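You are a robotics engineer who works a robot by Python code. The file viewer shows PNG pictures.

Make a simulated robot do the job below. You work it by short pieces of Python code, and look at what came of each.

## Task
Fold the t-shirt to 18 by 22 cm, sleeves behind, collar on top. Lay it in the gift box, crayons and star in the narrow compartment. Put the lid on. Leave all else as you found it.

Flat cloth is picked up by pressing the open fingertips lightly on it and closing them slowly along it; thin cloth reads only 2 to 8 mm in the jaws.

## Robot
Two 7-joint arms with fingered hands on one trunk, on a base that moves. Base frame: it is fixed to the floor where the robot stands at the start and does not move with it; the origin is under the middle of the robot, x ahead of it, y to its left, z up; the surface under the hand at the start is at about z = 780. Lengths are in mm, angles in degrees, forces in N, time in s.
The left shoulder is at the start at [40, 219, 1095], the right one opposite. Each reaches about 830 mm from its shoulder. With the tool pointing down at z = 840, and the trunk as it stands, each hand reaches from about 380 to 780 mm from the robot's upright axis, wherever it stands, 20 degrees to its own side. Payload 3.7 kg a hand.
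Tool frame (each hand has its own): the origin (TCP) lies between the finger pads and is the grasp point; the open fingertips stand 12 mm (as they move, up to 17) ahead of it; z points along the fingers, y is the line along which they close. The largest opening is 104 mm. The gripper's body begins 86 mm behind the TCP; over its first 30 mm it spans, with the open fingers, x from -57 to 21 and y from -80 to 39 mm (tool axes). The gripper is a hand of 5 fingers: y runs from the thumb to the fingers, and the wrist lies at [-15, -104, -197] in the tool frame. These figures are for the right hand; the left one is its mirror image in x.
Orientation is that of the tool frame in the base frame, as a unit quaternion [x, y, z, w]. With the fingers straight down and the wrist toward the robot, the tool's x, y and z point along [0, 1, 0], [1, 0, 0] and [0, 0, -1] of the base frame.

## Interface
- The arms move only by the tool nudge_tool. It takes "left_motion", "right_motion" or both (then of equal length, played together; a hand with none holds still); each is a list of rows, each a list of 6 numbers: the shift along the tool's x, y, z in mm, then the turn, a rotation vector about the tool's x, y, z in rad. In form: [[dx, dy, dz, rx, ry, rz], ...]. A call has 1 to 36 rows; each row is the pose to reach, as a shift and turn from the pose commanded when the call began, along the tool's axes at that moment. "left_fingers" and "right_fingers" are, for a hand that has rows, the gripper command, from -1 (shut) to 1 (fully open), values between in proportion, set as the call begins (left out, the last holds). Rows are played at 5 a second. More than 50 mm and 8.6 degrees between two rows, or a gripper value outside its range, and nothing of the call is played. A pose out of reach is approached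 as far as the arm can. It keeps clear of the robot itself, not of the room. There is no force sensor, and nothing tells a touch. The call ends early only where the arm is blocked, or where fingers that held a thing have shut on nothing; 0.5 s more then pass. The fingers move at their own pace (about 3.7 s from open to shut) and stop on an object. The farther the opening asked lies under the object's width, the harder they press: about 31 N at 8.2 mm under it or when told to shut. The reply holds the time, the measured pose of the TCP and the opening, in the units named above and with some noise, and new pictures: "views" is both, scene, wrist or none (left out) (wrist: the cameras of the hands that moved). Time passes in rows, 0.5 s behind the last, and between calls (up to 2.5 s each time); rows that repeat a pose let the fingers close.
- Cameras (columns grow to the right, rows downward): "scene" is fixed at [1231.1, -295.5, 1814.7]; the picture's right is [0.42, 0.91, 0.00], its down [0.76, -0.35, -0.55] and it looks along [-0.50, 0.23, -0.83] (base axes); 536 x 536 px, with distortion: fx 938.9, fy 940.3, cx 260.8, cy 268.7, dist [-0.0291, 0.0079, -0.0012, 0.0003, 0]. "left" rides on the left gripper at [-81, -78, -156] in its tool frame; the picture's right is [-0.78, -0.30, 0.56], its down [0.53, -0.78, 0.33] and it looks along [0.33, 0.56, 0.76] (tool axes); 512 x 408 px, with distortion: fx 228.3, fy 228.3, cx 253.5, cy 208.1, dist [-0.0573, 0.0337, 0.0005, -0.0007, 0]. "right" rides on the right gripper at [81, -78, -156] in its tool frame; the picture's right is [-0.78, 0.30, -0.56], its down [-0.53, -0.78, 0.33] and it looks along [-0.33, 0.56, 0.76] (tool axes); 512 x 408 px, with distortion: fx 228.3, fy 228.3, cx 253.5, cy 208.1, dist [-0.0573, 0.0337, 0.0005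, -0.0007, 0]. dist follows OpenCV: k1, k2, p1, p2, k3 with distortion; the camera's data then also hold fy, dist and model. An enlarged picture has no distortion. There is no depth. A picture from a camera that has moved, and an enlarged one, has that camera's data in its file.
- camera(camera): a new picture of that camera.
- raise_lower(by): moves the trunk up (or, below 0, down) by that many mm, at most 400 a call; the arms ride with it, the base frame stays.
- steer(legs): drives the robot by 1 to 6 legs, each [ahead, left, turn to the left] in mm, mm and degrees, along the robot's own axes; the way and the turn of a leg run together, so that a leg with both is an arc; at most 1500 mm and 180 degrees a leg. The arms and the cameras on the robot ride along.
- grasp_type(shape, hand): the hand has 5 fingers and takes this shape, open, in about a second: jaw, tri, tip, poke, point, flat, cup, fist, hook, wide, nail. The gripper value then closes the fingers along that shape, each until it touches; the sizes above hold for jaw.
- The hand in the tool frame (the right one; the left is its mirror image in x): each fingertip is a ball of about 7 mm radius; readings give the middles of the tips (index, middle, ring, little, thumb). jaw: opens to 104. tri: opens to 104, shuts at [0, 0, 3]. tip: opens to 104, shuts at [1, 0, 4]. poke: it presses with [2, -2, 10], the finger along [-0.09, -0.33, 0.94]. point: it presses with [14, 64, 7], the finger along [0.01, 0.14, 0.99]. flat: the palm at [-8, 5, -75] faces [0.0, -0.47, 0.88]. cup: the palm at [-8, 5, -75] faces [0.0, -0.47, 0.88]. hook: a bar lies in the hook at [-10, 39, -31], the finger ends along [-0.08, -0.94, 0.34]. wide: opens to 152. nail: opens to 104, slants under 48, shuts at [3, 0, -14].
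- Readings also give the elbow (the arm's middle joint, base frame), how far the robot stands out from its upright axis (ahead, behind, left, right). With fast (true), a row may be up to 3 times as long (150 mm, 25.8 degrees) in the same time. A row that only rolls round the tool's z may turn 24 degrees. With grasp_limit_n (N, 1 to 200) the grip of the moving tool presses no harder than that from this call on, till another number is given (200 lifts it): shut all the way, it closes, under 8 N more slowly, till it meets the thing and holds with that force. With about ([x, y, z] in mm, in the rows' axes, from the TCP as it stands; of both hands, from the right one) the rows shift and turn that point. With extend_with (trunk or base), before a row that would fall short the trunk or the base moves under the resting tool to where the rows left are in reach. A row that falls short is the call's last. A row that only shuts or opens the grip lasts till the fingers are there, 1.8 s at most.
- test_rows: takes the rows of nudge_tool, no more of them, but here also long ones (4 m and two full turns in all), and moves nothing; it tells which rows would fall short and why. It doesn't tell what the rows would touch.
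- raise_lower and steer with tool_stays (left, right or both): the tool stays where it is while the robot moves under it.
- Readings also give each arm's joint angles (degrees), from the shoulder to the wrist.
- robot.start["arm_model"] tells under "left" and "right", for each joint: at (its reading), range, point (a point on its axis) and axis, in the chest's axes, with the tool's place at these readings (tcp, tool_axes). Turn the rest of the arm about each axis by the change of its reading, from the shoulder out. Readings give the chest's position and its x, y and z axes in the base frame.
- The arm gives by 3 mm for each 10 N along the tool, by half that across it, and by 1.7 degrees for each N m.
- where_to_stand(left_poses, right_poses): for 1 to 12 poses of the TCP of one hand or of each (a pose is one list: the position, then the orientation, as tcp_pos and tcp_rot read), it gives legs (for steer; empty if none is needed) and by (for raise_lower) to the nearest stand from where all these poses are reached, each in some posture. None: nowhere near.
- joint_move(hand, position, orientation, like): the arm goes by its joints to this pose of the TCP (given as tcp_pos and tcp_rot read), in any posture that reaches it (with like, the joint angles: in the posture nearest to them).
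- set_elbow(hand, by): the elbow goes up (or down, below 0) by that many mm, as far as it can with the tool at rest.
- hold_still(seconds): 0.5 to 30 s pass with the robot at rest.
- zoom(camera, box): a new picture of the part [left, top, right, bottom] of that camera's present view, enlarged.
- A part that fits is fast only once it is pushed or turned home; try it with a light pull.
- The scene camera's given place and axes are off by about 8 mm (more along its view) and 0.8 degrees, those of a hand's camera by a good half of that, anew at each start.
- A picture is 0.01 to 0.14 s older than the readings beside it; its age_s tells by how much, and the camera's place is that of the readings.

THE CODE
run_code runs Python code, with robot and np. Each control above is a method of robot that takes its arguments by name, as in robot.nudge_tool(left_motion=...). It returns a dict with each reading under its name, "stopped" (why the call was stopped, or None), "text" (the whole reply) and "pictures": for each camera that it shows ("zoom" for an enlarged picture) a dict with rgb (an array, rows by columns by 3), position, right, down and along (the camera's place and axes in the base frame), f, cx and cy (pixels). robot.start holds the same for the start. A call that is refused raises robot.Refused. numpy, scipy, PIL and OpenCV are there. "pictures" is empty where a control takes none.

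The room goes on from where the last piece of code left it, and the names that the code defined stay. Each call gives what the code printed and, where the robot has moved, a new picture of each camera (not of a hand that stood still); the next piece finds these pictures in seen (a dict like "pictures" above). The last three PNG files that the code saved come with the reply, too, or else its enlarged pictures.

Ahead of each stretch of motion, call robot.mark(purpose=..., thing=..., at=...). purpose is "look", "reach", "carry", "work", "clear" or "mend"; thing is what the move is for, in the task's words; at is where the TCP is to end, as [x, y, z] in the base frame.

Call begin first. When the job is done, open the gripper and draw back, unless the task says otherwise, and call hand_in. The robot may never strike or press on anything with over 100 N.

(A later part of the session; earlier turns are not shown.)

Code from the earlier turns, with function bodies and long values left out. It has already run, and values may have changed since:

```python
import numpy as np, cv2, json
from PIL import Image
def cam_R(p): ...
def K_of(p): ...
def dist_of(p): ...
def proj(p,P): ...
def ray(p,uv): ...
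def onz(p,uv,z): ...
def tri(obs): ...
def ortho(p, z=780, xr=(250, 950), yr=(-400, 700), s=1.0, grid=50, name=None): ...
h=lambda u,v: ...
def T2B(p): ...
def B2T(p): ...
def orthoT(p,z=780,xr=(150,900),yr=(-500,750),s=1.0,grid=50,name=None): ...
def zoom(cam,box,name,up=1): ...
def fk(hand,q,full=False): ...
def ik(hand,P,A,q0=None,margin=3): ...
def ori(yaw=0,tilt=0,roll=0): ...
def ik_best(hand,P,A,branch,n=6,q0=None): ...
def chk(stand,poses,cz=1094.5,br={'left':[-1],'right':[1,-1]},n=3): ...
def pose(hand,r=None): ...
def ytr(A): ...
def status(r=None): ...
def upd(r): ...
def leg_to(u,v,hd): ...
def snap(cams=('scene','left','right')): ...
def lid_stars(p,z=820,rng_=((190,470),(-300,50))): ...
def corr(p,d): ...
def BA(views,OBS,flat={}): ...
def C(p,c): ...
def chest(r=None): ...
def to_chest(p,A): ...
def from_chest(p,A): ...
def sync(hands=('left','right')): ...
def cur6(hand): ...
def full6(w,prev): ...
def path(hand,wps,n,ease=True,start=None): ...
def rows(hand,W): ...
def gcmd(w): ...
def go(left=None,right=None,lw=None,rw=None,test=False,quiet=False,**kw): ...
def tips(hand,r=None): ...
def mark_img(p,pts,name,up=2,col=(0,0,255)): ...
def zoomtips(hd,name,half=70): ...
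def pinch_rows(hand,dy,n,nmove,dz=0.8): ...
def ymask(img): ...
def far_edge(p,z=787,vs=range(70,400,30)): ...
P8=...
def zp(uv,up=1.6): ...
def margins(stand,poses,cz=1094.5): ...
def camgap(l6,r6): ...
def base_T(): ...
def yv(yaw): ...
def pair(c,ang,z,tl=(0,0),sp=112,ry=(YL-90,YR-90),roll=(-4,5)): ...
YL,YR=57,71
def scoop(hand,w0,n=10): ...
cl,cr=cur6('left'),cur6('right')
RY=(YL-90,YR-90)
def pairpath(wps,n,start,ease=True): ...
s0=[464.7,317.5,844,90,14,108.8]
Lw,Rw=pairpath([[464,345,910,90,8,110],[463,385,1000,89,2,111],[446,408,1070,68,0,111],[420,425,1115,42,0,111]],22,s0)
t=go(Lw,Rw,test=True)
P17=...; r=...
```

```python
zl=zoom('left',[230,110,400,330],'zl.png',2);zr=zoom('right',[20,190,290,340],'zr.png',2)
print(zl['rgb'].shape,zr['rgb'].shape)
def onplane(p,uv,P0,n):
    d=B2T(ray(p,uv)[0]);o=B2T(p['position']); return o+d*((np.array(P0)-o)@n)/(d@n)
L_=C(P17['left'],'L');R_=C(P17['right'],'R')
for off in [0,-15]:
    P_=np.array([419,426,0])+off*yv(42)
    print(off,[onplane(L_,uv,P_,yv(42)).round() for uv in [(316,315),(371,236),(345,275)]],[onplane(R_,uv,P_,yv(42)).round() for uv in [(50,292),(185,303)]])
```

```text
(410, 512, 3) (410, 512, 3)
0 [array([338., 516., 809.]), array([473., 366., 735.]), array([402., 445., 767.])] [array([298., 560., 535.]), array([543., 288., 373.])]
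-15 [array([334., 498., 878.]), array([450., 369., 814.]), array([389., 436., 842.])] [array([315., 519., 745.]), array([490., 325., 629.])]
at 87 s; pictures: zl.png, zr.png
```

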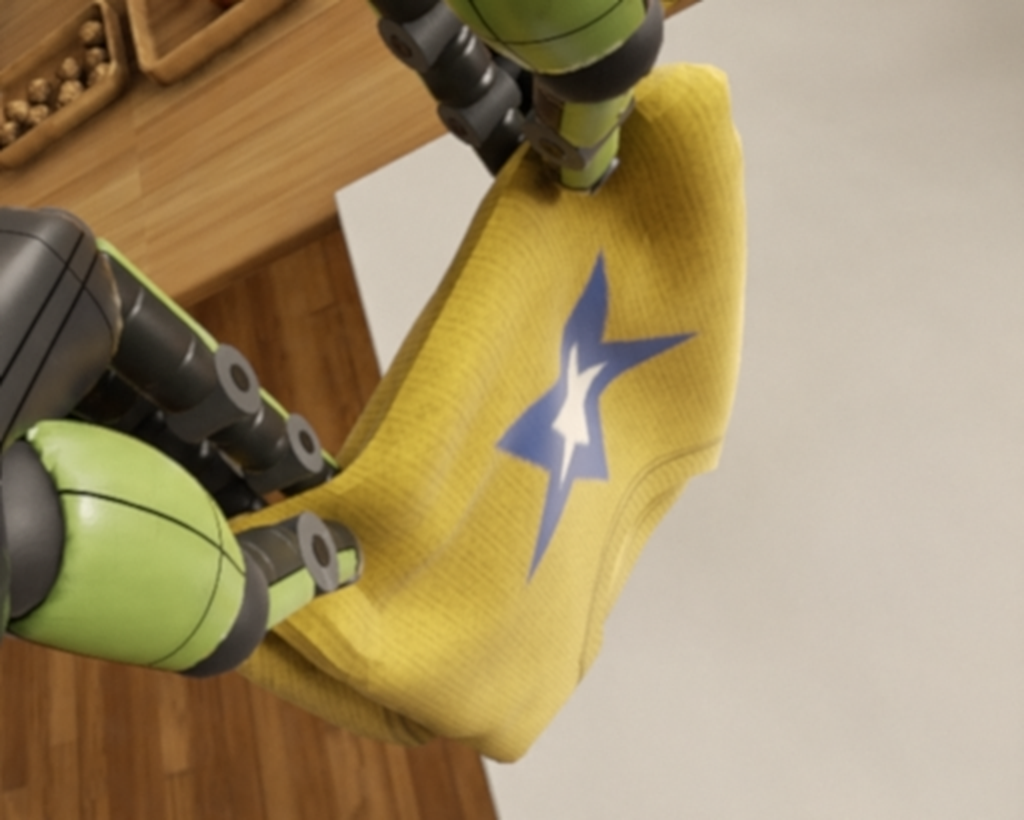

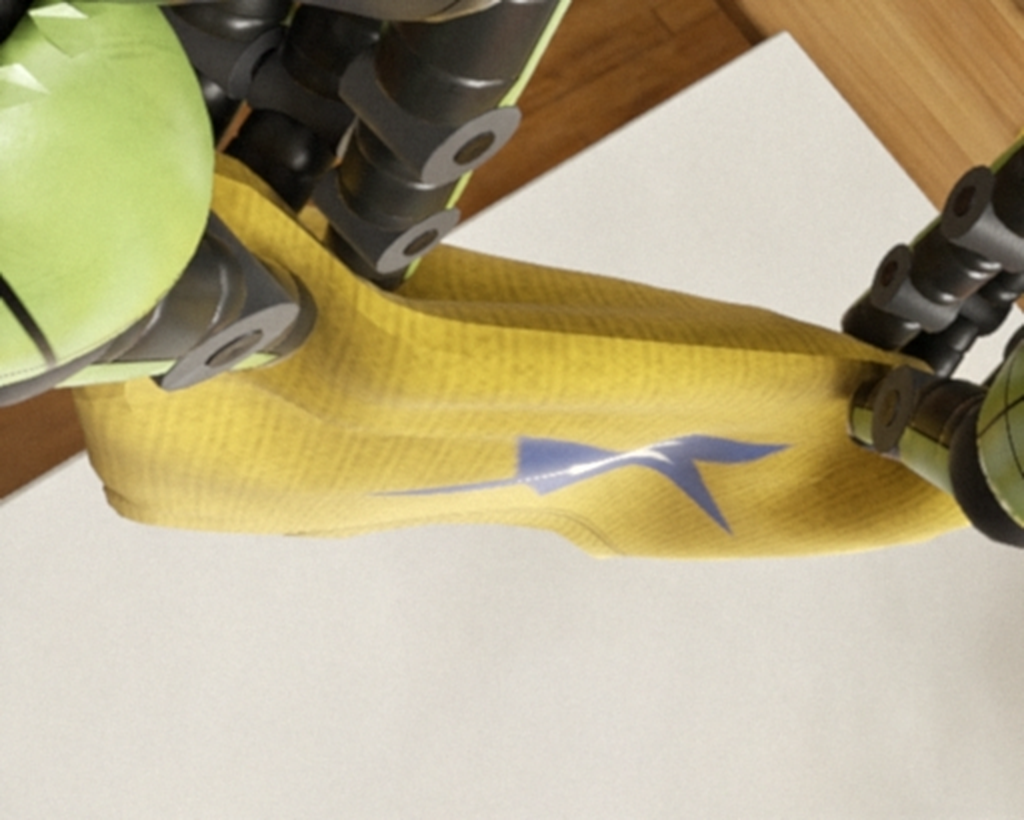

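```python
Zl,Zr=C(zl,'L'),C(zr,'R')
for n,a,b in [('neck',(716,467),(600,558)),('s1',(697,333),(733,536)),('s2',(601,250),(792,446)),('s3',(528,583),(370,495))]:
    X,e=tri([(Zl,zp(a,2)),(Zr,zp(b,2))]); X=B2T(X); d=X-np.array([419.3,426.2,0]); print(n,X.round(1),e,'fwd',(d@yv(42)).round(),'left',(d@yv(132)).round())
```

```text
neck [420.5 372.1 920.4] [0.3 0.3] fwd -35.0 left -41.0
s1 [ 427.7  365.6 1035. ] [0.5 0.5] fwd -34.0 left -51.0
s2 [ 433.3  381.7 1091.4] [0.4 0.4] fwd -19.0 left -42.0
s3 [ 371.4  434.7 1038. ] [1.2 1.2] fwd -30.0 left 38.0
at 87 s; pictures: none, as the robot has not moved
```

```python
Image.fromarray(P8['scene']['rgb'][0:130,30:250]).resize((1100,650),Image.LANCZOS).save('z.png')
Sc=C(P8['scene'],'S')
for z_ in [100,200,300]:
    print(z_,[(B2T(onz(Sc,uv,z_))[:2]-[-124,169]).round() for uv in [(108,62),(125,49),(145,42),(168,39)]])
print('leg',[B2T(onz(Sc,uv,0)).round() for uv in [(59,433),(64,436),(73,430)]])
```

```text
100 [array([-376.,   51.]), array([-386.,  112.]), array([-374.,  167.]), array([-344.,  219.])]
200 [array([-282.,    3.]), array([-292.,   60.]), array([-280.,  111.]), array([-252.,  161.])]
300 [array([-188.,  -46.]), array([-197.,    7.]), array([-186.,   56.]), array([-159.,  102.])]
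leg [array([ 230., -429.,    0.]), array([ 242., -425.,    0.]), array([ 243., -403.,    0.])]
at 87 s; pictures: z.png
```

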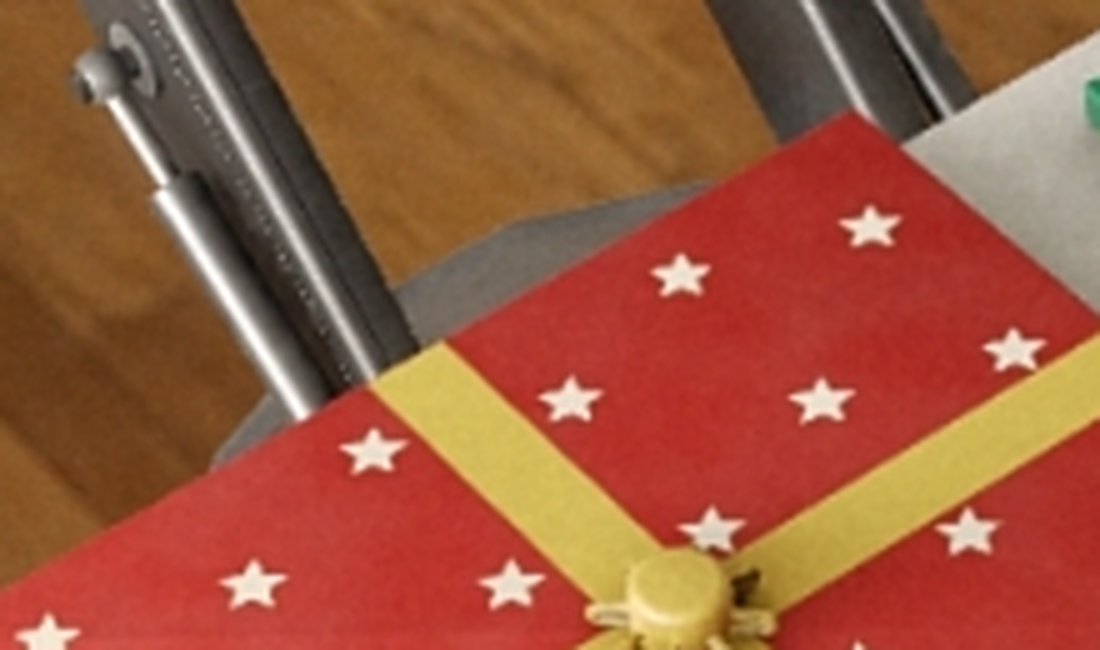

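```python
r=upd(robot.steer(legs=[leg_to(4,-165,-4)])); status(); sync()
P18=snap()
z18=zoom('scene',[60,0,360,300],'zs.png',1.8)
```

```text
t 89.6 stopped None | base [   5.6 -164.4] -3.7 chest z 1093.0 out [590.0, 380.0, 430.0, 380.0]
  left [ 539.6 -146.8 1114.5] [-33.6  -0.2  -4.4] w 0.0 q [103, 28, -68, 86, 85, -85, 31] elb [ 348.  161. 1168.]
  right [ 537.1 -257.7 1113.9] [-19.8   0.1   4.9] w 0.0 q [118, 22, -88, 88, -101, 94, -98] elb [ 292. -505. 1236.]
at 90 s; pictures: scene, right, left, zs.png
```

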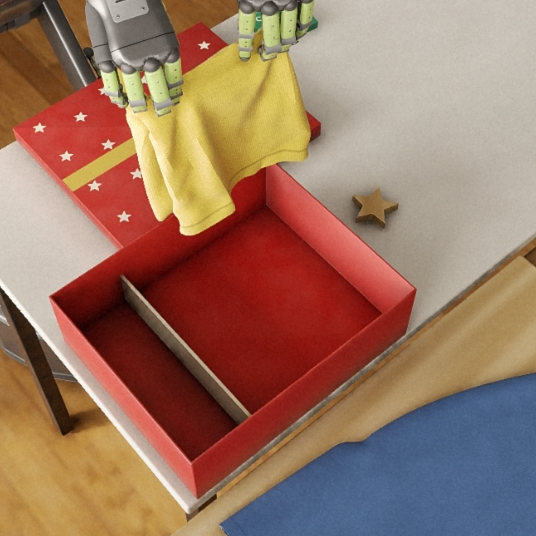

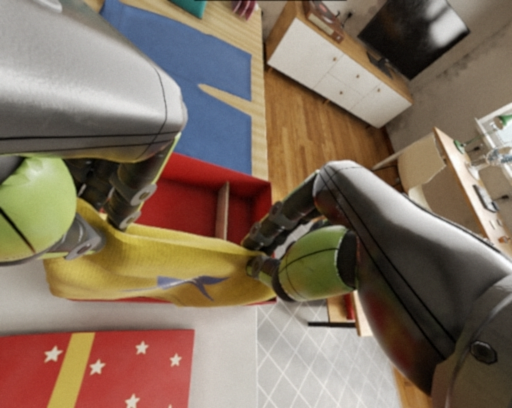

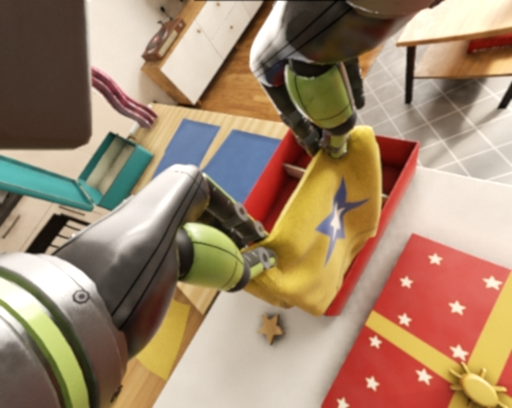

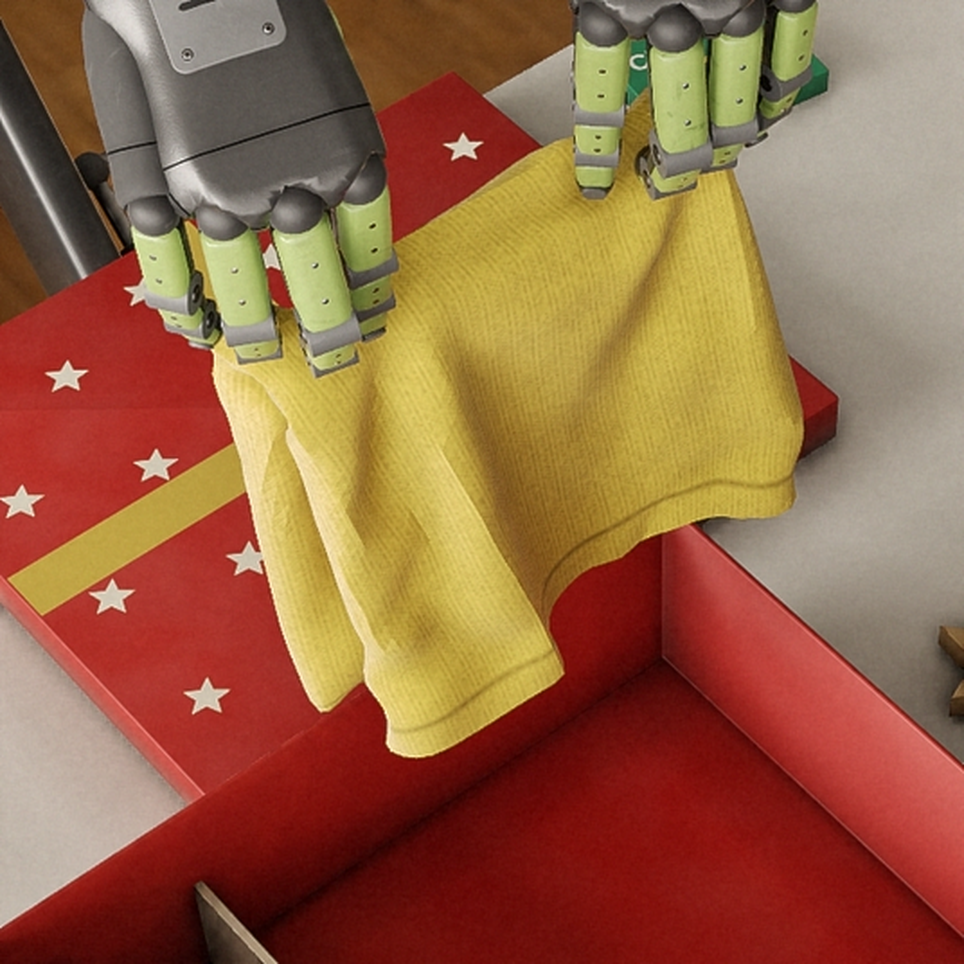

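```python
Zs=C(z18,'S')
for n,uv in [('hem R',(400,752)),('hem pleat',(562,672)),('hem mid',(548,610)),('hem L',(792,505)),('shoulder R',(327,710))]:
    print(n,[B2T(onz(Zs,zp(uv,1.8),z_)).round() for z_ in (905,920,935)])
def handpts(hand,w6,opening=0):
    s=1 if hand=='right' else -1; o=opening/2; P=[]
    for x,zt,zp_ in [(6,4,-27),(-11,4,-25),(-28,0,-28),(-46,-12,-38)]:
        chain=np.array([[x,28,-68,11],[x,32+0.45*o,zp_,10],[max(x,-43),5+o,zt,8]],float)
        for a,b in zip(chain[:-1],chain[1:]):
            for t in (0,.33,.66,1): P.append(a+(b-a)*t)
    for x in (-47,-20,11):
        for y,z in [(25,-85),(0,-75),(-30,-90),(10,-110),(-55,-112)]: P.append([x,y,z,10])
    chain=np.array([[0,-55,-90,24],[0,-42-0.3*o,-50,16],[0,-22-0.7*o,-18,10],[0,-9-o,3,8]],float)
    for a,b in zip(chain[:-1],chain[1:]):
        for t in (0,.5,1): P.append(a+(b-a)*t)
    P+= [[-15,-55,-135,38],[-15,-80,-165,38],[-15,-104,-197,50],[81,-78,-160,18]]
    P=np.array(P,float); P[:,0]*=s
    return P[:,:3]@ori(*w6[3:6]).T+np.array(w6[:3]),P[:,3]
WALLS={'near':((511,514.5),(-434,-104),888),'far':((773,777),(-432,-103),888),'left':((511,777),(-108.5,-103),888),'right':((511,777),(-434,-428),888),'div':((514,774),(-341,-335),843)}
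def clear(hand,w6,opening=0):
    P,rad=handpts(hand,w6,opening); out={}
    for n,(ur,vr,zt) in WALLS.items():
        lo=np.array([ur[0],vr[0],700]);hi=np.array([ur[1],vr[1],zt])
        out[n]=int((np.linalg.norm(P-np.clip(P,lo,hi),axis=1)-rad).min())
    return out
for yl,yr,rl,rr_,sp,tl in [(-33,-19,-4,5,111,15),(-25,-15,-5,7,111,15),(-22,-15,-6,8,112,18),(-20,-12,-7,9,114,18)]:
    a=[720,-222+sp/2,815,yl,tl,rl];b=[720,-222-sp/2,815,yr,tl,rr_]
    print(yl,yr,camgap(a,b),'\n  L',clear('left',a,20),'\n  R',clear('right',b,20))
```

```text
hem R [array([ 551., -267.,  905.]), array([ 561., -272.,  920.]), array([ 570., -278.,  935.])]
hem pleat [array([ 561., -198.,  905.]), array([ 570., -205.,  920.]), array([ 579., -211.,  935.])]
hem mid [array([ 535., -183.,  905.]), array([ 544., -190.,  920.]), array([ 554., -197.,  935.])]
hem L [array([556., -77., 905.]), array([565., -86., 920.]), array([574., -95., 935.])]
shoulder R [array([ 518., -276.,  905.]), array([ 528., -281.,  920.]), array([ 538., -287.,  935.])]
-33 -19 {'cc': 19, 'cb': 26, 'cw': 33, 'ww': 74} 
  L {'near': 77, 'far': -5, 'left': -12, 'right': 232, 'div': 139} 
  R {'near': 52, 'far': 15, 'left': 77, 'right': 85, 'div': -2}
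-25 -15 {'cc': 8, 'cb': 17, 'cw': 38, 'ww': 78} 
  L {'near': 74, 'far': -1, 'left': -8, 'right': 236, 'div': 143} 
  R {'near': 50, 'far': 15, 'left': 87, 'right': 84, 'div': -3}
-22 -15 {'cc': 5, 'cb': 15, 'cw': 41, 'ww': 81} 
  L {'near': 61, 'far': 1, 'left': -10, 'right': 239, 'div': 146} 
  R {'near': 38, 'far': 17, 'left': 85, 'right': 83, 'div': -3}
-20 -12 {'cc': 3, 'cb': 13, 'cw': 51, 'ww': 86} 
  L {'near': 59, 'far': 2, 'left': -10, 'right': 238, 'div': 148} 
  R {'near': 37, 'far': 17, 'left': 93, 'right': 80, 'div': -5}
at 90 s; pictures: none, as the robot has not moved
```

```python
from scipy.optimize import minimize
def clearf(hand,w6,opening=0):
    P,rad=handpts(hand,w6,opening); out=[]
    for n,(ur,vr,zt) in WALLS.items():
        lo=np.array([ur[0],vr[0],700]);hi=np.array([ur[1],vr[1],zt])
        out.append((np.linalg.norm(P-np.clip(P,lo,hi),axis=1)-rad).min())
    return np.array(out)
def hh(a,b,o=0):
    Pa,ra=handpts('left',a,o);Pb,rb=handpts('right',b,o)
    return (np.linalg.norm(Pa[:,None]-Pb[None],axis=2)-ra[:,None]-rb[None]).min()
def mk(x,u,z): 
    return [u,x[0]+x[1]/2,z,x[2],x[3],x[4]],[u,x[0]-x[1]/2,z,x[5],x[6],x[7]]
for u_,z_ in [(716,818),(716,828),(716,838)]:
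    def cost(x):
        a,b=mk(x,u_,z_)
        c=np.r_[clearf('left',a,20),clearf('right',b,20),hh(a,b)]
        return np.sum(np.maximum(0,12-c)**2)+0.004*((x[2]+20)**2+(x[5]+10)**2+(x[3]-5)**2+(x[6]-5)**2+x[4]**2+x[7]**2)+0.06*(x[1]-111)**2+0.06*(x[0]+228)**2
    best=min((minimize(cost,s,method='Powell') for s in ([-226,105,-33,5,-4,-19,10,5],[-226,105,-35,10,0,25,5,0],[-226,105,-15,-5,0,0,20,0],[-226,105,-15,25,0,0,-5,0])),key=lambda r:r.fun)
    a,b=mk(best.x,u_,z_)
    print(z_,best.x.round(),round(best.fun,1),'L',clearf('left',a,20).round(),'R',clearf('right',b,20).round(),'hh',round(hh(a,b)),camgap(a,b))
print('now',hh(cur6('left'),cur6('right')))
```

```text
818 [-224.  109.   -7.    8.    5.   19.   18.   -5.] 6.1 L [ 82.  12.  12. 170. 123.] R [ 50.  12. 112.  79.  12.] hh 12 {'cc': 18, 'cb': 10, 'cw': 11, 'ww': 58}
828 [-223.  109.  -24.   19.    9.   10.   10.   -8.] 5.0 L [ 52.  13.  12. 200. 135.] R [ 84.  12.  95. 103.  12.] hh 12 {'cc': 18, 'cb': 10, 'cw': 11, 'ww': 55}
838 [-226.  110.  -20.   19.    3.    5.    8.   -7.] 2.2 L [ 63.  12.  16. 210. 142.] R [ 97.  14. 100.  99.  12.] hh 12 {'cc': 18, 'cb': 11, 'cw': 12, 'ww': 61}
now 13.542429901354758
at 90 s; pictures: none, as the robot has not moved
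```

```python
def lay(c,z,al,ar,sp=110): return [c[0],c[1]+sp/2,z]+list(al),[c[0],c[1]-sp/2,z]+list(ar)
AL,AR=(-27,18,7),(3,9,-6)
a,b=lay((716,-224),826,AL,AR); print(clearf('left',a,20).round(),clearf('right',b,20).round(),hh(a,b).round(1))
w1=[lay((500,-222),1112,(-31,5,-1),(-11,2,1)),lay((474,-236),1075,(-29,9,2),(-4,3,-2)),lay((480,-238),1025,(-28,11,3),(0,3,-3))]
w2=[lay((530,-238),1000,(-28,12,4),(1,4,-4)),lay((600,-236),945,(-27,14,5),(2,6,-5)),lay((655,-231),888,AL,AR),lay((695,-226),848,AL,AR),lay((716,-224),828,AL,AR)]
L1=path('left',[a for a,b in w1],9);R1=path('right',[b for a,b in w1],9)
L2=path('left',[a for a,b in w2],20,start=L1[-1]);R2=path('right',[b for a,b in w2],20,start=R1[-1])
print([round(hh(a,b)) for a,b in zip(np.r_[L1,L2],np.r_[R1,R2])])
print([round(clearf('left',a).min()) for a in L2],[round(clearf('right',a).min()) for a in R2])
t=go(np.r_[L1,L2],np.r_[R1,R2],test=True)
```

```text
[ 56.   9.   9. 213. 137.] [85. 15. 90. 99.  7.] 11.6
[14, 14, 14, 15, 16, 16, 16, 16, 16, 16, 16, 16, 16, 15, 15, 14, 14, 13, 13, 12, 12, 12, 12, 12, 12, 12, 12, 12, 12]
[124, 118, 111, 104, 96, 90, 85, 83, 75, 65, 55, 44, 33, 25, 21, 19, 18, 17, 13, 11] [123, 117, 111, 105, 97, 91, 85, 83, 84, 85, 78, 65, 53, 42, 32, 25, 19, 13, 8, 7]
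every row is in reach
left fingertips at the last pose, as now bent (base frame): [[741.0, 17.0, 825.0], [742.0, 37.0, 827.0], [740.0, 50.0, 831.0], [740.0, 65.0, 846.0], [725.0, 22.0, 822.0]]
right fingertips at the last pose, as now bent (base frame): [[766.0, -76.0, 824.0], [773.0, -89.0, 824.0], [772.0, -108.0, 831.0], [775.0, -122.0, 845.0], [755.0, -90.0, 824.0]]
at 91 s; pictures: scene
```

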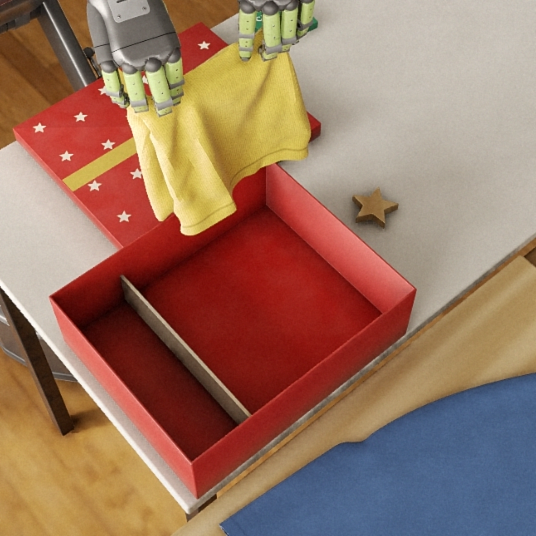

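```python
w1=[lay((490,-224),1113,(-31,5,-1),(-11,2,1)),lay((468,-236),1088,(-29,9,2),(-4,3,-2)),lay((474,-238),1028,(-28,11,3),(0,3,-3))]
L1=path('left',[a for a,b in w1],11);R1=path('right',[b for a,b in w1],11)
r=go(L1,R1)
z19=zoom('scene',[40,20,340,320],'zs.png',1.8)
```

```text
left meas-cmd [-1.7 -2.1  0. ] [-0.2 -0.1 -0.1]
right meas-cmd [-0.8 -1.9  0.1] [-0.2  0.3  0. ]
t 93.3 stopped None | base [   5.7 -164.5] -3.7 chest z 1092.3 out [520.0, 380.0, 430.0, 450.0]
  left [ 472.3 -185.1 1028. ] [-28.2  10.9   2.9] w 0.0 q [98, 30, -76, 118, 60, -83, 63] elb [ 350.  172. 1137.]
  right [ 473.2 -294.9 1028.1] [-0.2  3.3 -3. ] w 0.0 q [112, 36, -90, 116, -108, 87, -105] elb [ 269. -577. 1192.]
at 94 s; pictures: scene, right, left, zs.png
```

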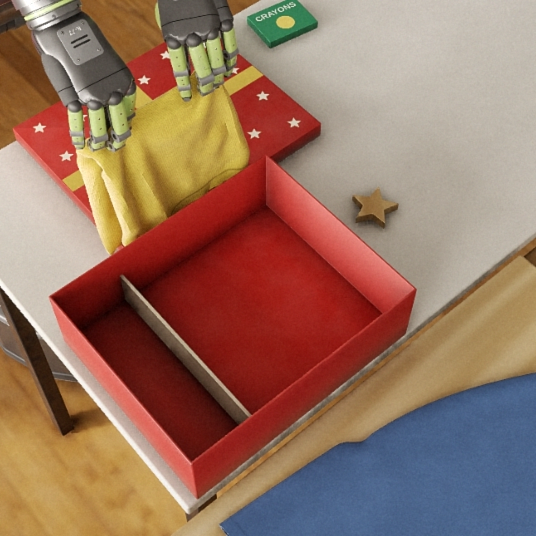

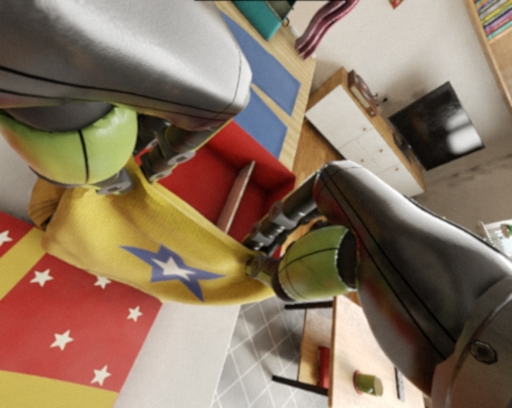

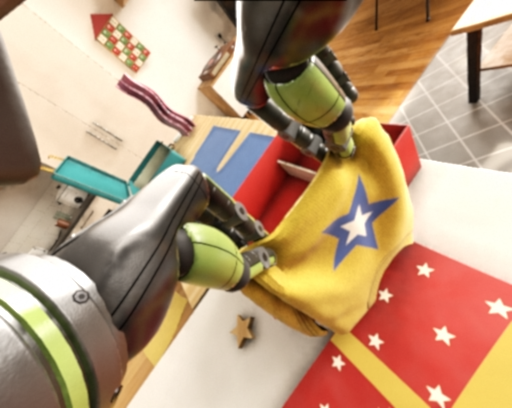

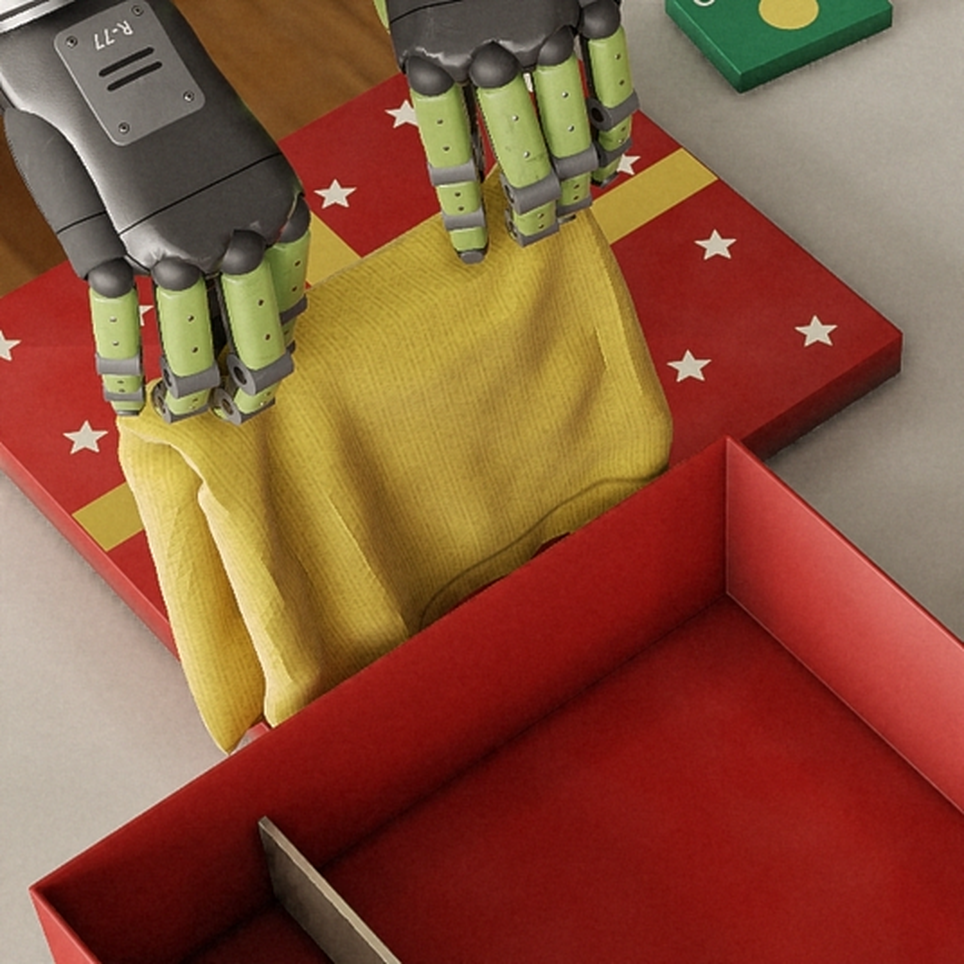

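```python
Zs=C(z19,'S')
for n,uv in [('left',(671,455)),('hemR',(268,715)),('shR',(228,752))]:
    print(n,[onplane(Zs,zp(uv,1.8),[u_,0,0],np.array([1.,0,0])).round() for u_ in (450,470,490)])
w2=[lay((530,-236),1002,(-28,12,4),(1,4,-4)),lay((590,-232),952,(-27,14,5),(2,6,-5)),lay((625,-229),915,(-27,16,6),(2,8,-6))]
L2=path('left',[a for a,b in w2],12);R2=path('right',[b for a,b in w2],12)
r=go(L2,R2)
z20=zoom('scene',[40,100,400,460],'zs.png',1.8)
```

```text
left [array([450., -86., 807.]), array([ 470., -102.,  837.]), array([ 490., -118.,  868.])]
hemR [array([ 450., -299.,  807.]), array([ 470., -308.,  837.]), array([ 490., -318.,  867.])]
shR [array([ 450., -320.,  800.]), array([ 470., -328.,  830.]), array([ 490., -337.,  861.])]
left meas-cmd [-0.5 -1.7  1. ] [-0.3 -0.2  0. ]
right meas-cmd [-1.1 -1.8 -0.2] [-0.2 -0.   0.2]
t 99.7 stopped None | base [   5.7 -164.5] -3.7 chest z 1092.5 out [670.0, 380.0, 410.0, 400.0]
  left [ 624.5 -175.7  916. ] [-27.3  15.8   6. ] w 0.0 q [85, 27, -86, 93, 42, -59, 52] elb [ 358.  156. 1070.]
  right [ 623.9 -285.8  914.8] [ 1.8  8.  -5.8] w 0.0 q [96, 25, -98, 87, -127, 67, -114] elb [ 319. -523. 1124.]
at 100 s; pictures: scene, right, left, zs.png
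```

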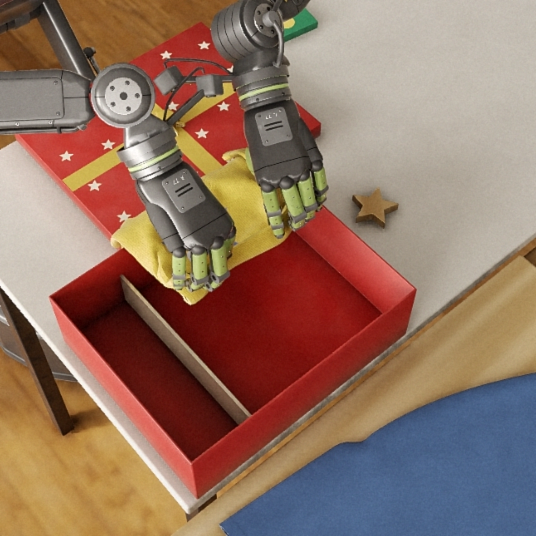

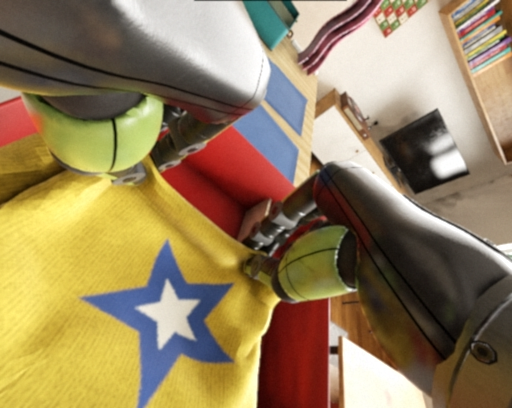

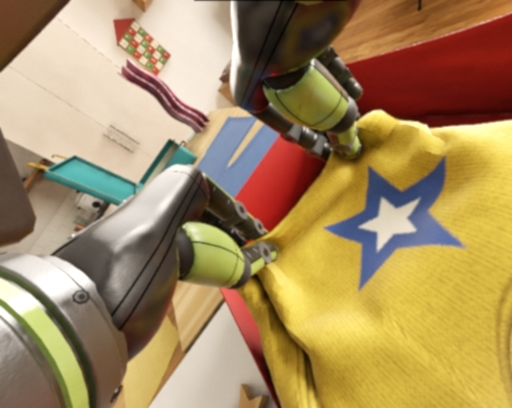

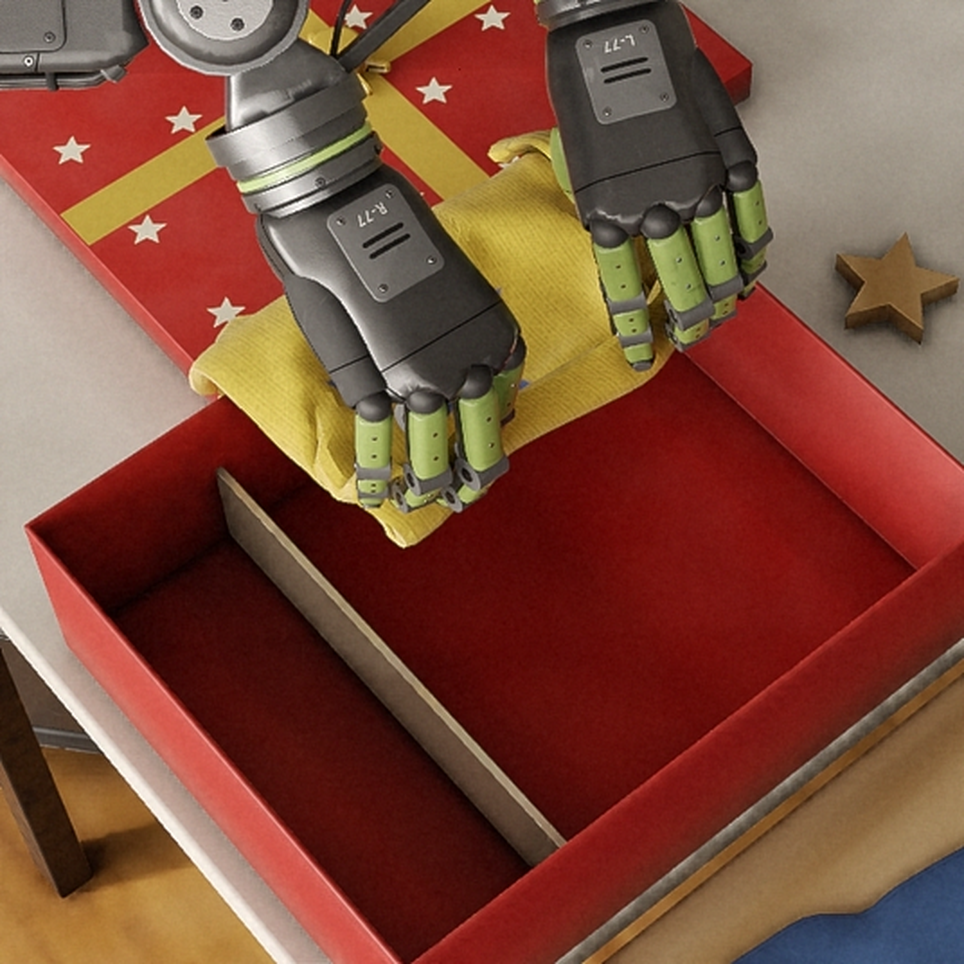

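```python
P20=snap()
orthoT(C(P20['left'],'L'),z=892,xr=(440,700),yr=(-400,-40),s=2.5,name='o_left.png')
orthoT(C(P20['right'],'R'),z=892,xr=(440,700),yr=(-400,-40),s=2.5,name='o_right.png')
orthoT(C(P20['scene'],'S'),z=890,xr=(440,800),yr=(-450,-40),s=2.2,name='o_scene.png')
```

```text
at 100 s; pictures: o_left.png, o_right.png, o_scene.png
```

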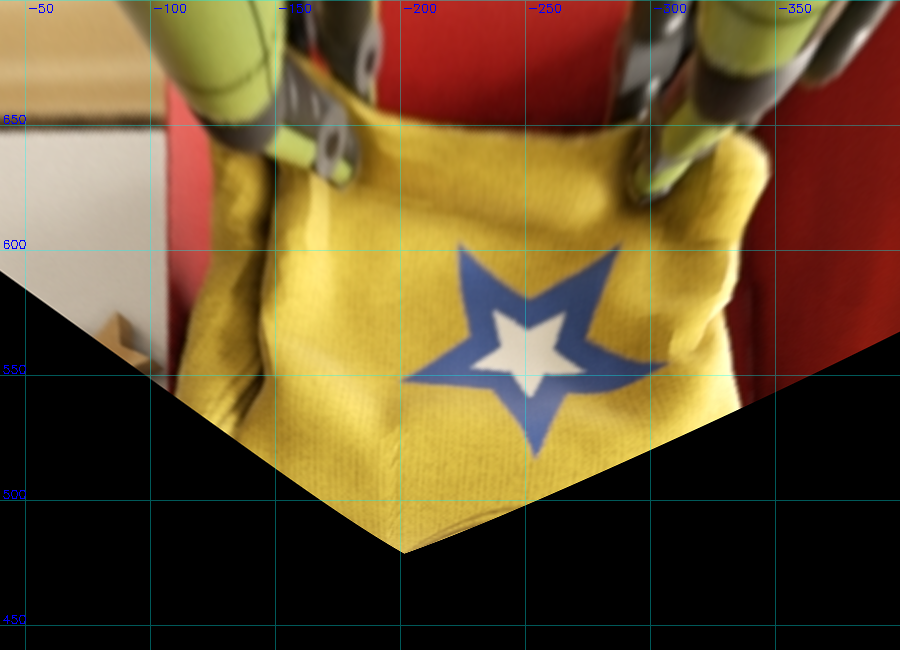

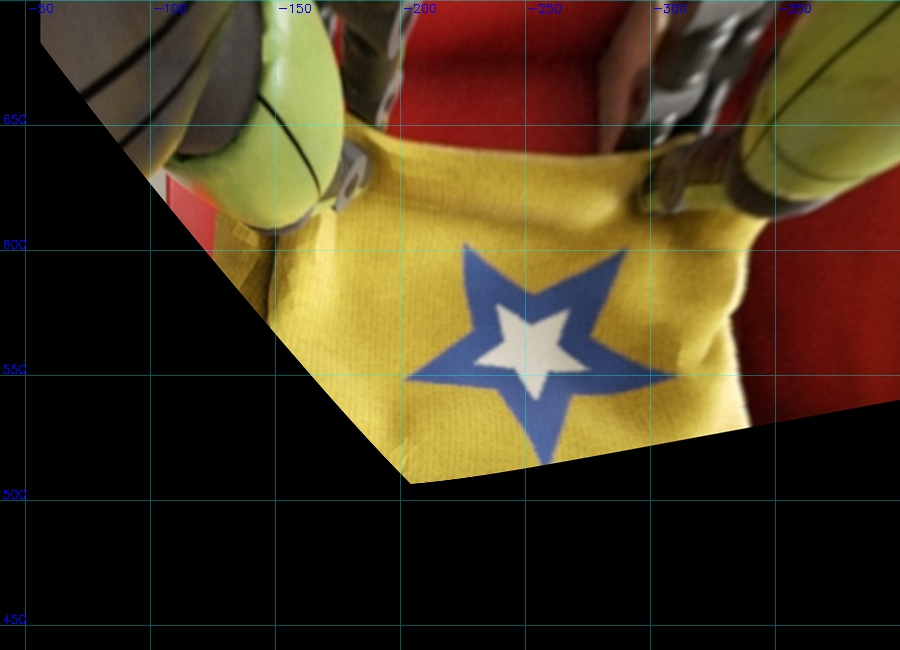

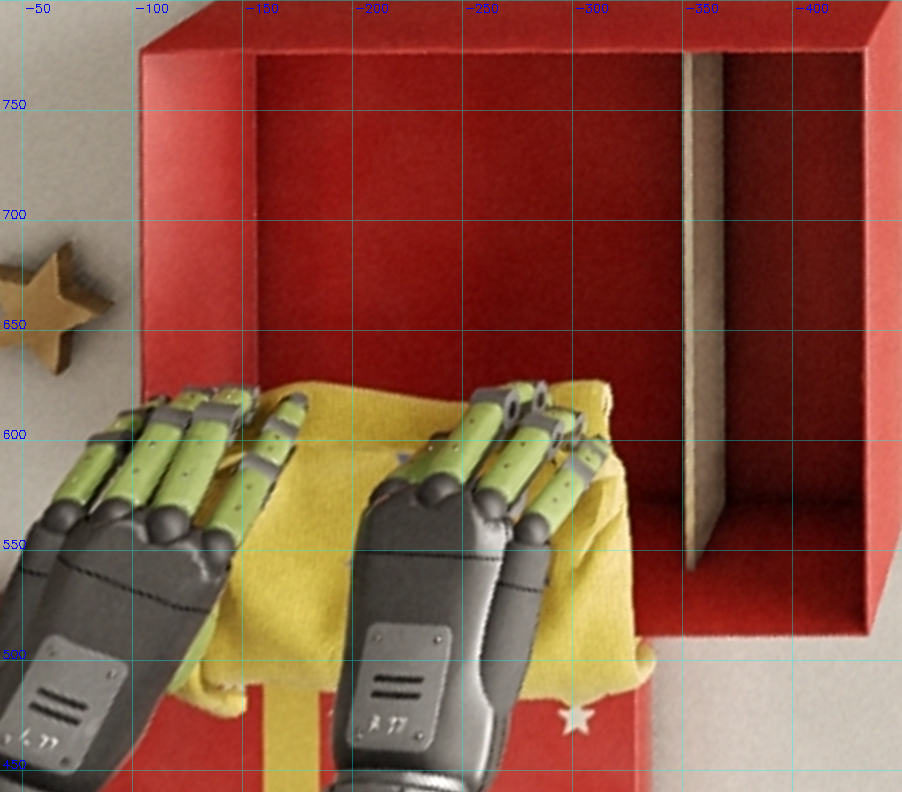

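```python
w3=[lay((660,-225),880,AL,AR),lay((695,-223),848,AL,AR),lay((716,-222.5),829,AL,AR)]
L3=path('left',[a for a,b in w3],10);R3=path('right',[b for a,b in w3],10)
r=go(L3,R3)
P21=snap()
z21=zoom('scene',[40,100,420,480],'zs.png',1.8)
orthoT(C(P21['left'],'L'),z=805,xr=(490,790),yr=(-400,-40),s=2.5,name='o_left.png')
orthoT(C(P21['right'],'R'),z=805,xr=(490,790),yr=(-400,-40),s=2.5,name='o_right.png')
```

```text
left meas-cmd [-0.4 -2.2  0.7] [-0.4 -0.  -0.1]
right meas-cmd [-0.9 -2.2  0.5] [-0.4 -0.1  0.1]
t 102.3 stopped None | base [   5.7 -164.5] -3.7 chest z 1092.5 out [760.0, 380.0, 360.0, 330.0]
  left [ 715.6 -169.7  829.7] [-27.4  18.    6.9] w 0.0 q [77, 18, -87, 64, 39, -39, 43] elb [ 365.  107. 1025.]
  right [ 715.1 -279.7  829.5] [ 2.6  8.9 -5.9] w 0.0 q [86, 10, -100, 54, -128, 50, -125] elb [ 344. -449. 1067.]
at 102 s; pictures: scene, right, left, zs.png, o_left.png, o_right.png
```

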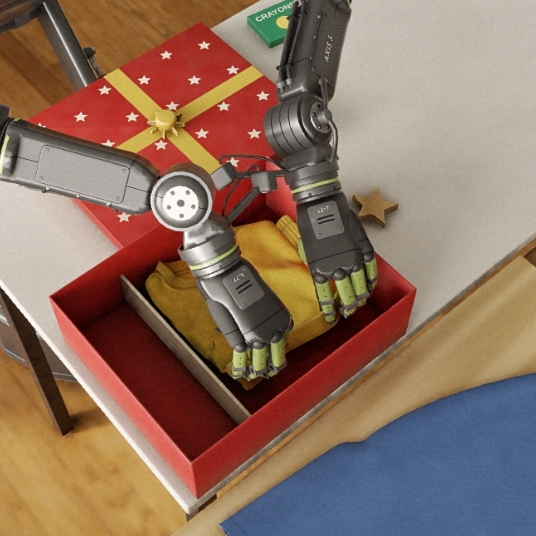

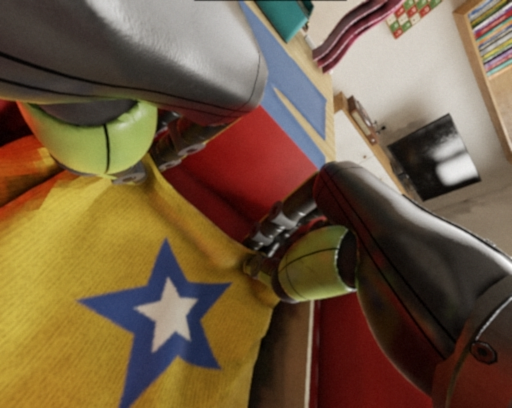

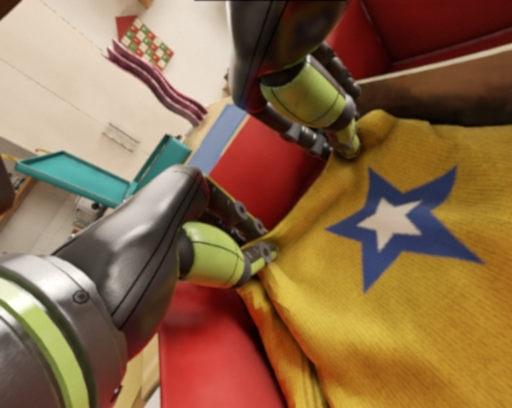

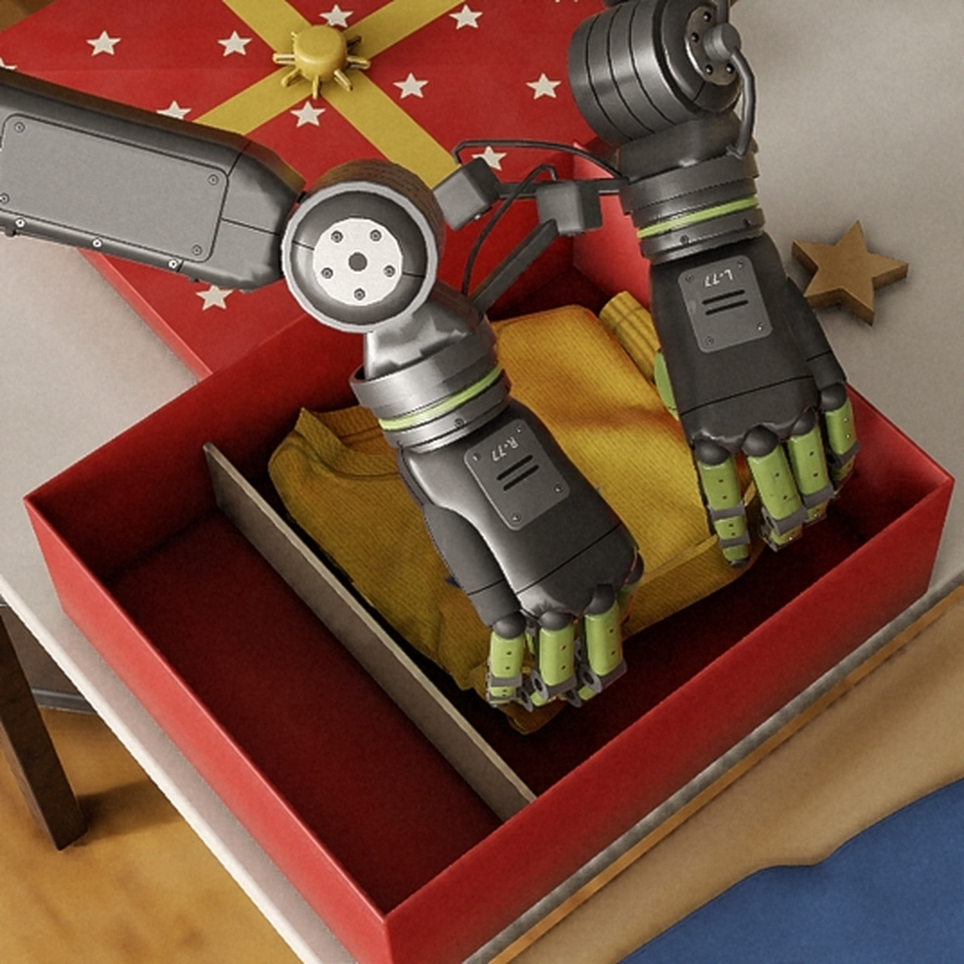

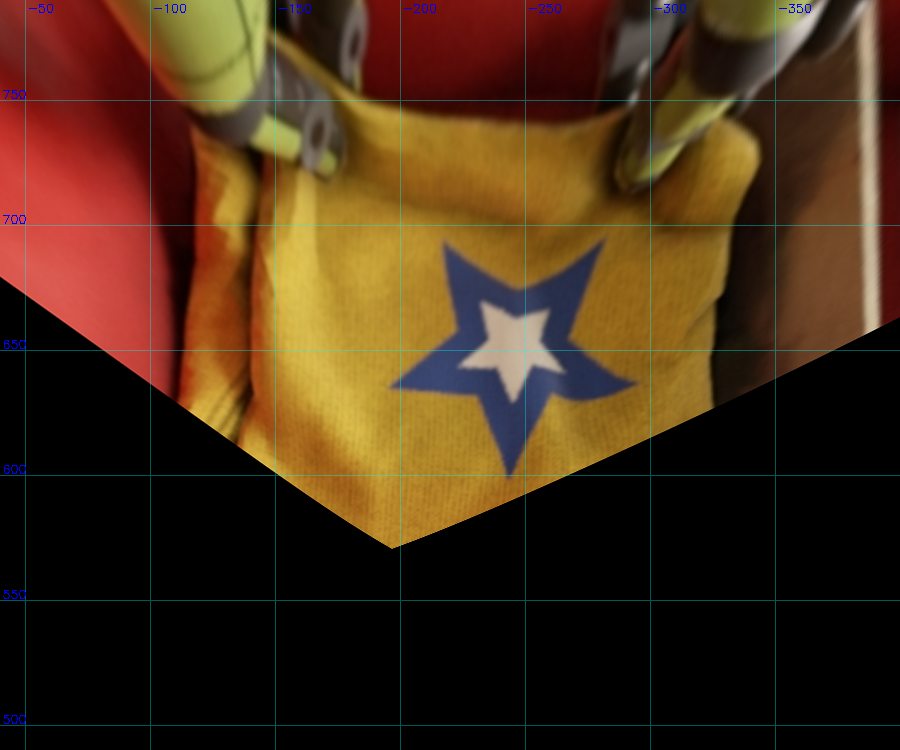

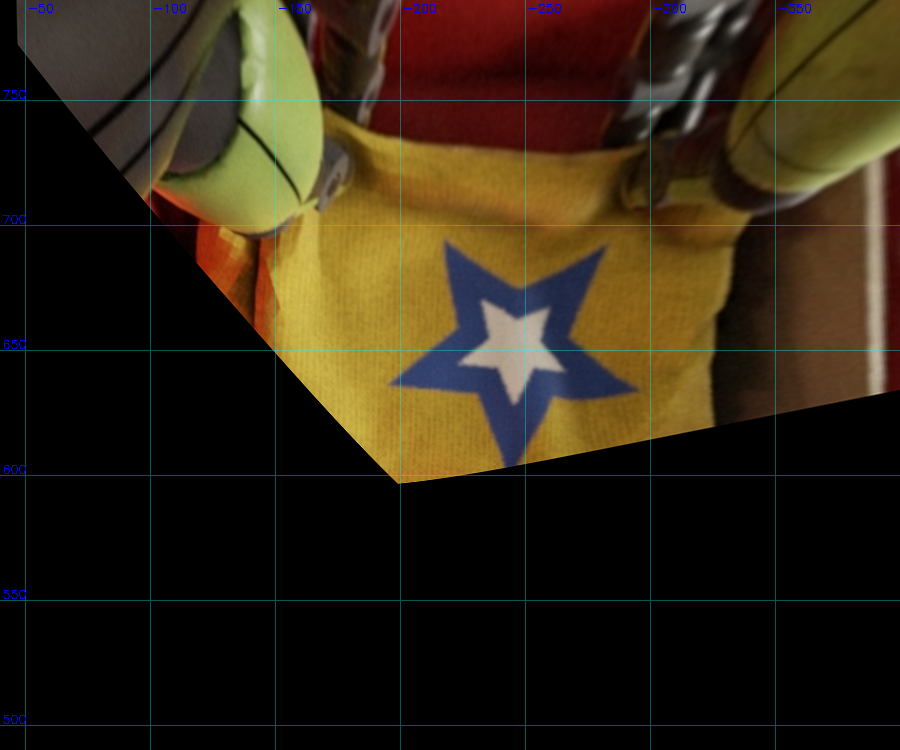

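```python
robot.mark(purpose='clear',thing='folded t-shirt',at=T2B([690,-310,960]).tolist())
cl,cr=cur6('left'),cur6('right')
La=np.r_[path('left',[cl+[0,0,-4,0,0,0]],4,ease=False),path('left',[cl+[3,0,25,0,0,0],cl+[0,3,75,0,0,0],[670,-110,960,-25,8,2]],10,start=cl+[0,0,-4,0,0,0])]
Ra=np.r_[path('right',[cr+[0,0,-3,0,0,0]],4,ease=False),path('right',[cr+[5,0,25,0,0,0],cr+[2,-2,75,0,0,0],[640,-330,970,0,0,-2]],10,start=cr+[0,0,-3,0,0,0])]
print([round(hh(a,b,24)) for a,b in zip(La,Ra)]);print([round(clearf('left',a,24).min()) for a in La],[round(clearf('right',a,24).min()) for a in Ra])
r=go(La,Ra,lw=24,rw=24)
P22=snap()
z22=zoom('scene',[90,160,400,440],'zs.png',1.8)
orthoT(C(P22['left'],'L'),z=803,xr=(490,790),yr=(-400,-40),s=2.5,name='o_left.png')
orthoT(C(P22['right'],'R'),z=803,xr=(490,790),yr=(-400,-40),s=2.5,name='o_right.png')
```

```text
[12, 12, 12, 12, 12, 13, 15, 18, 19, 16, 18, 31, 49, 65]
[9, 9, 9, 8, 7, 10, 16, 23, 35, 40, 42, 47, 53, 58] [9, 9, 9, 9, 11, 9, 17, 29, 42, 60, 81, 101, 104, 101]
left meas-cmd [-0.6 -2.1  1. ] [0.2 0.2 0.2]
right meas-cmd [-1.1 -2.8  0.4] [ 0.1 -0.1 -0.2]
t 106.7 stopped None | base [   5.7 -164.5] -3.7 chest z 1092.5 out [720.0, 380.0, 420.0, 410.0]
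  left [ 669.4 -112.1  961. ] [-24.8   8.2   2.2] w 24.8 q [92, 29, -83, 77, 65, -59, 32] elb [ 356.  166. 1104.]
  right [ 638.9 -332.8  970.4] [ 0.1 -0.1 -2.2] w 26.4 q [101, 27, -93, 76, -110, 70, -131] elb [ 311. -533. 1147.]
at 107 s; pictures: scene, right, left, zs.png, o_left.png, o_right.png
```

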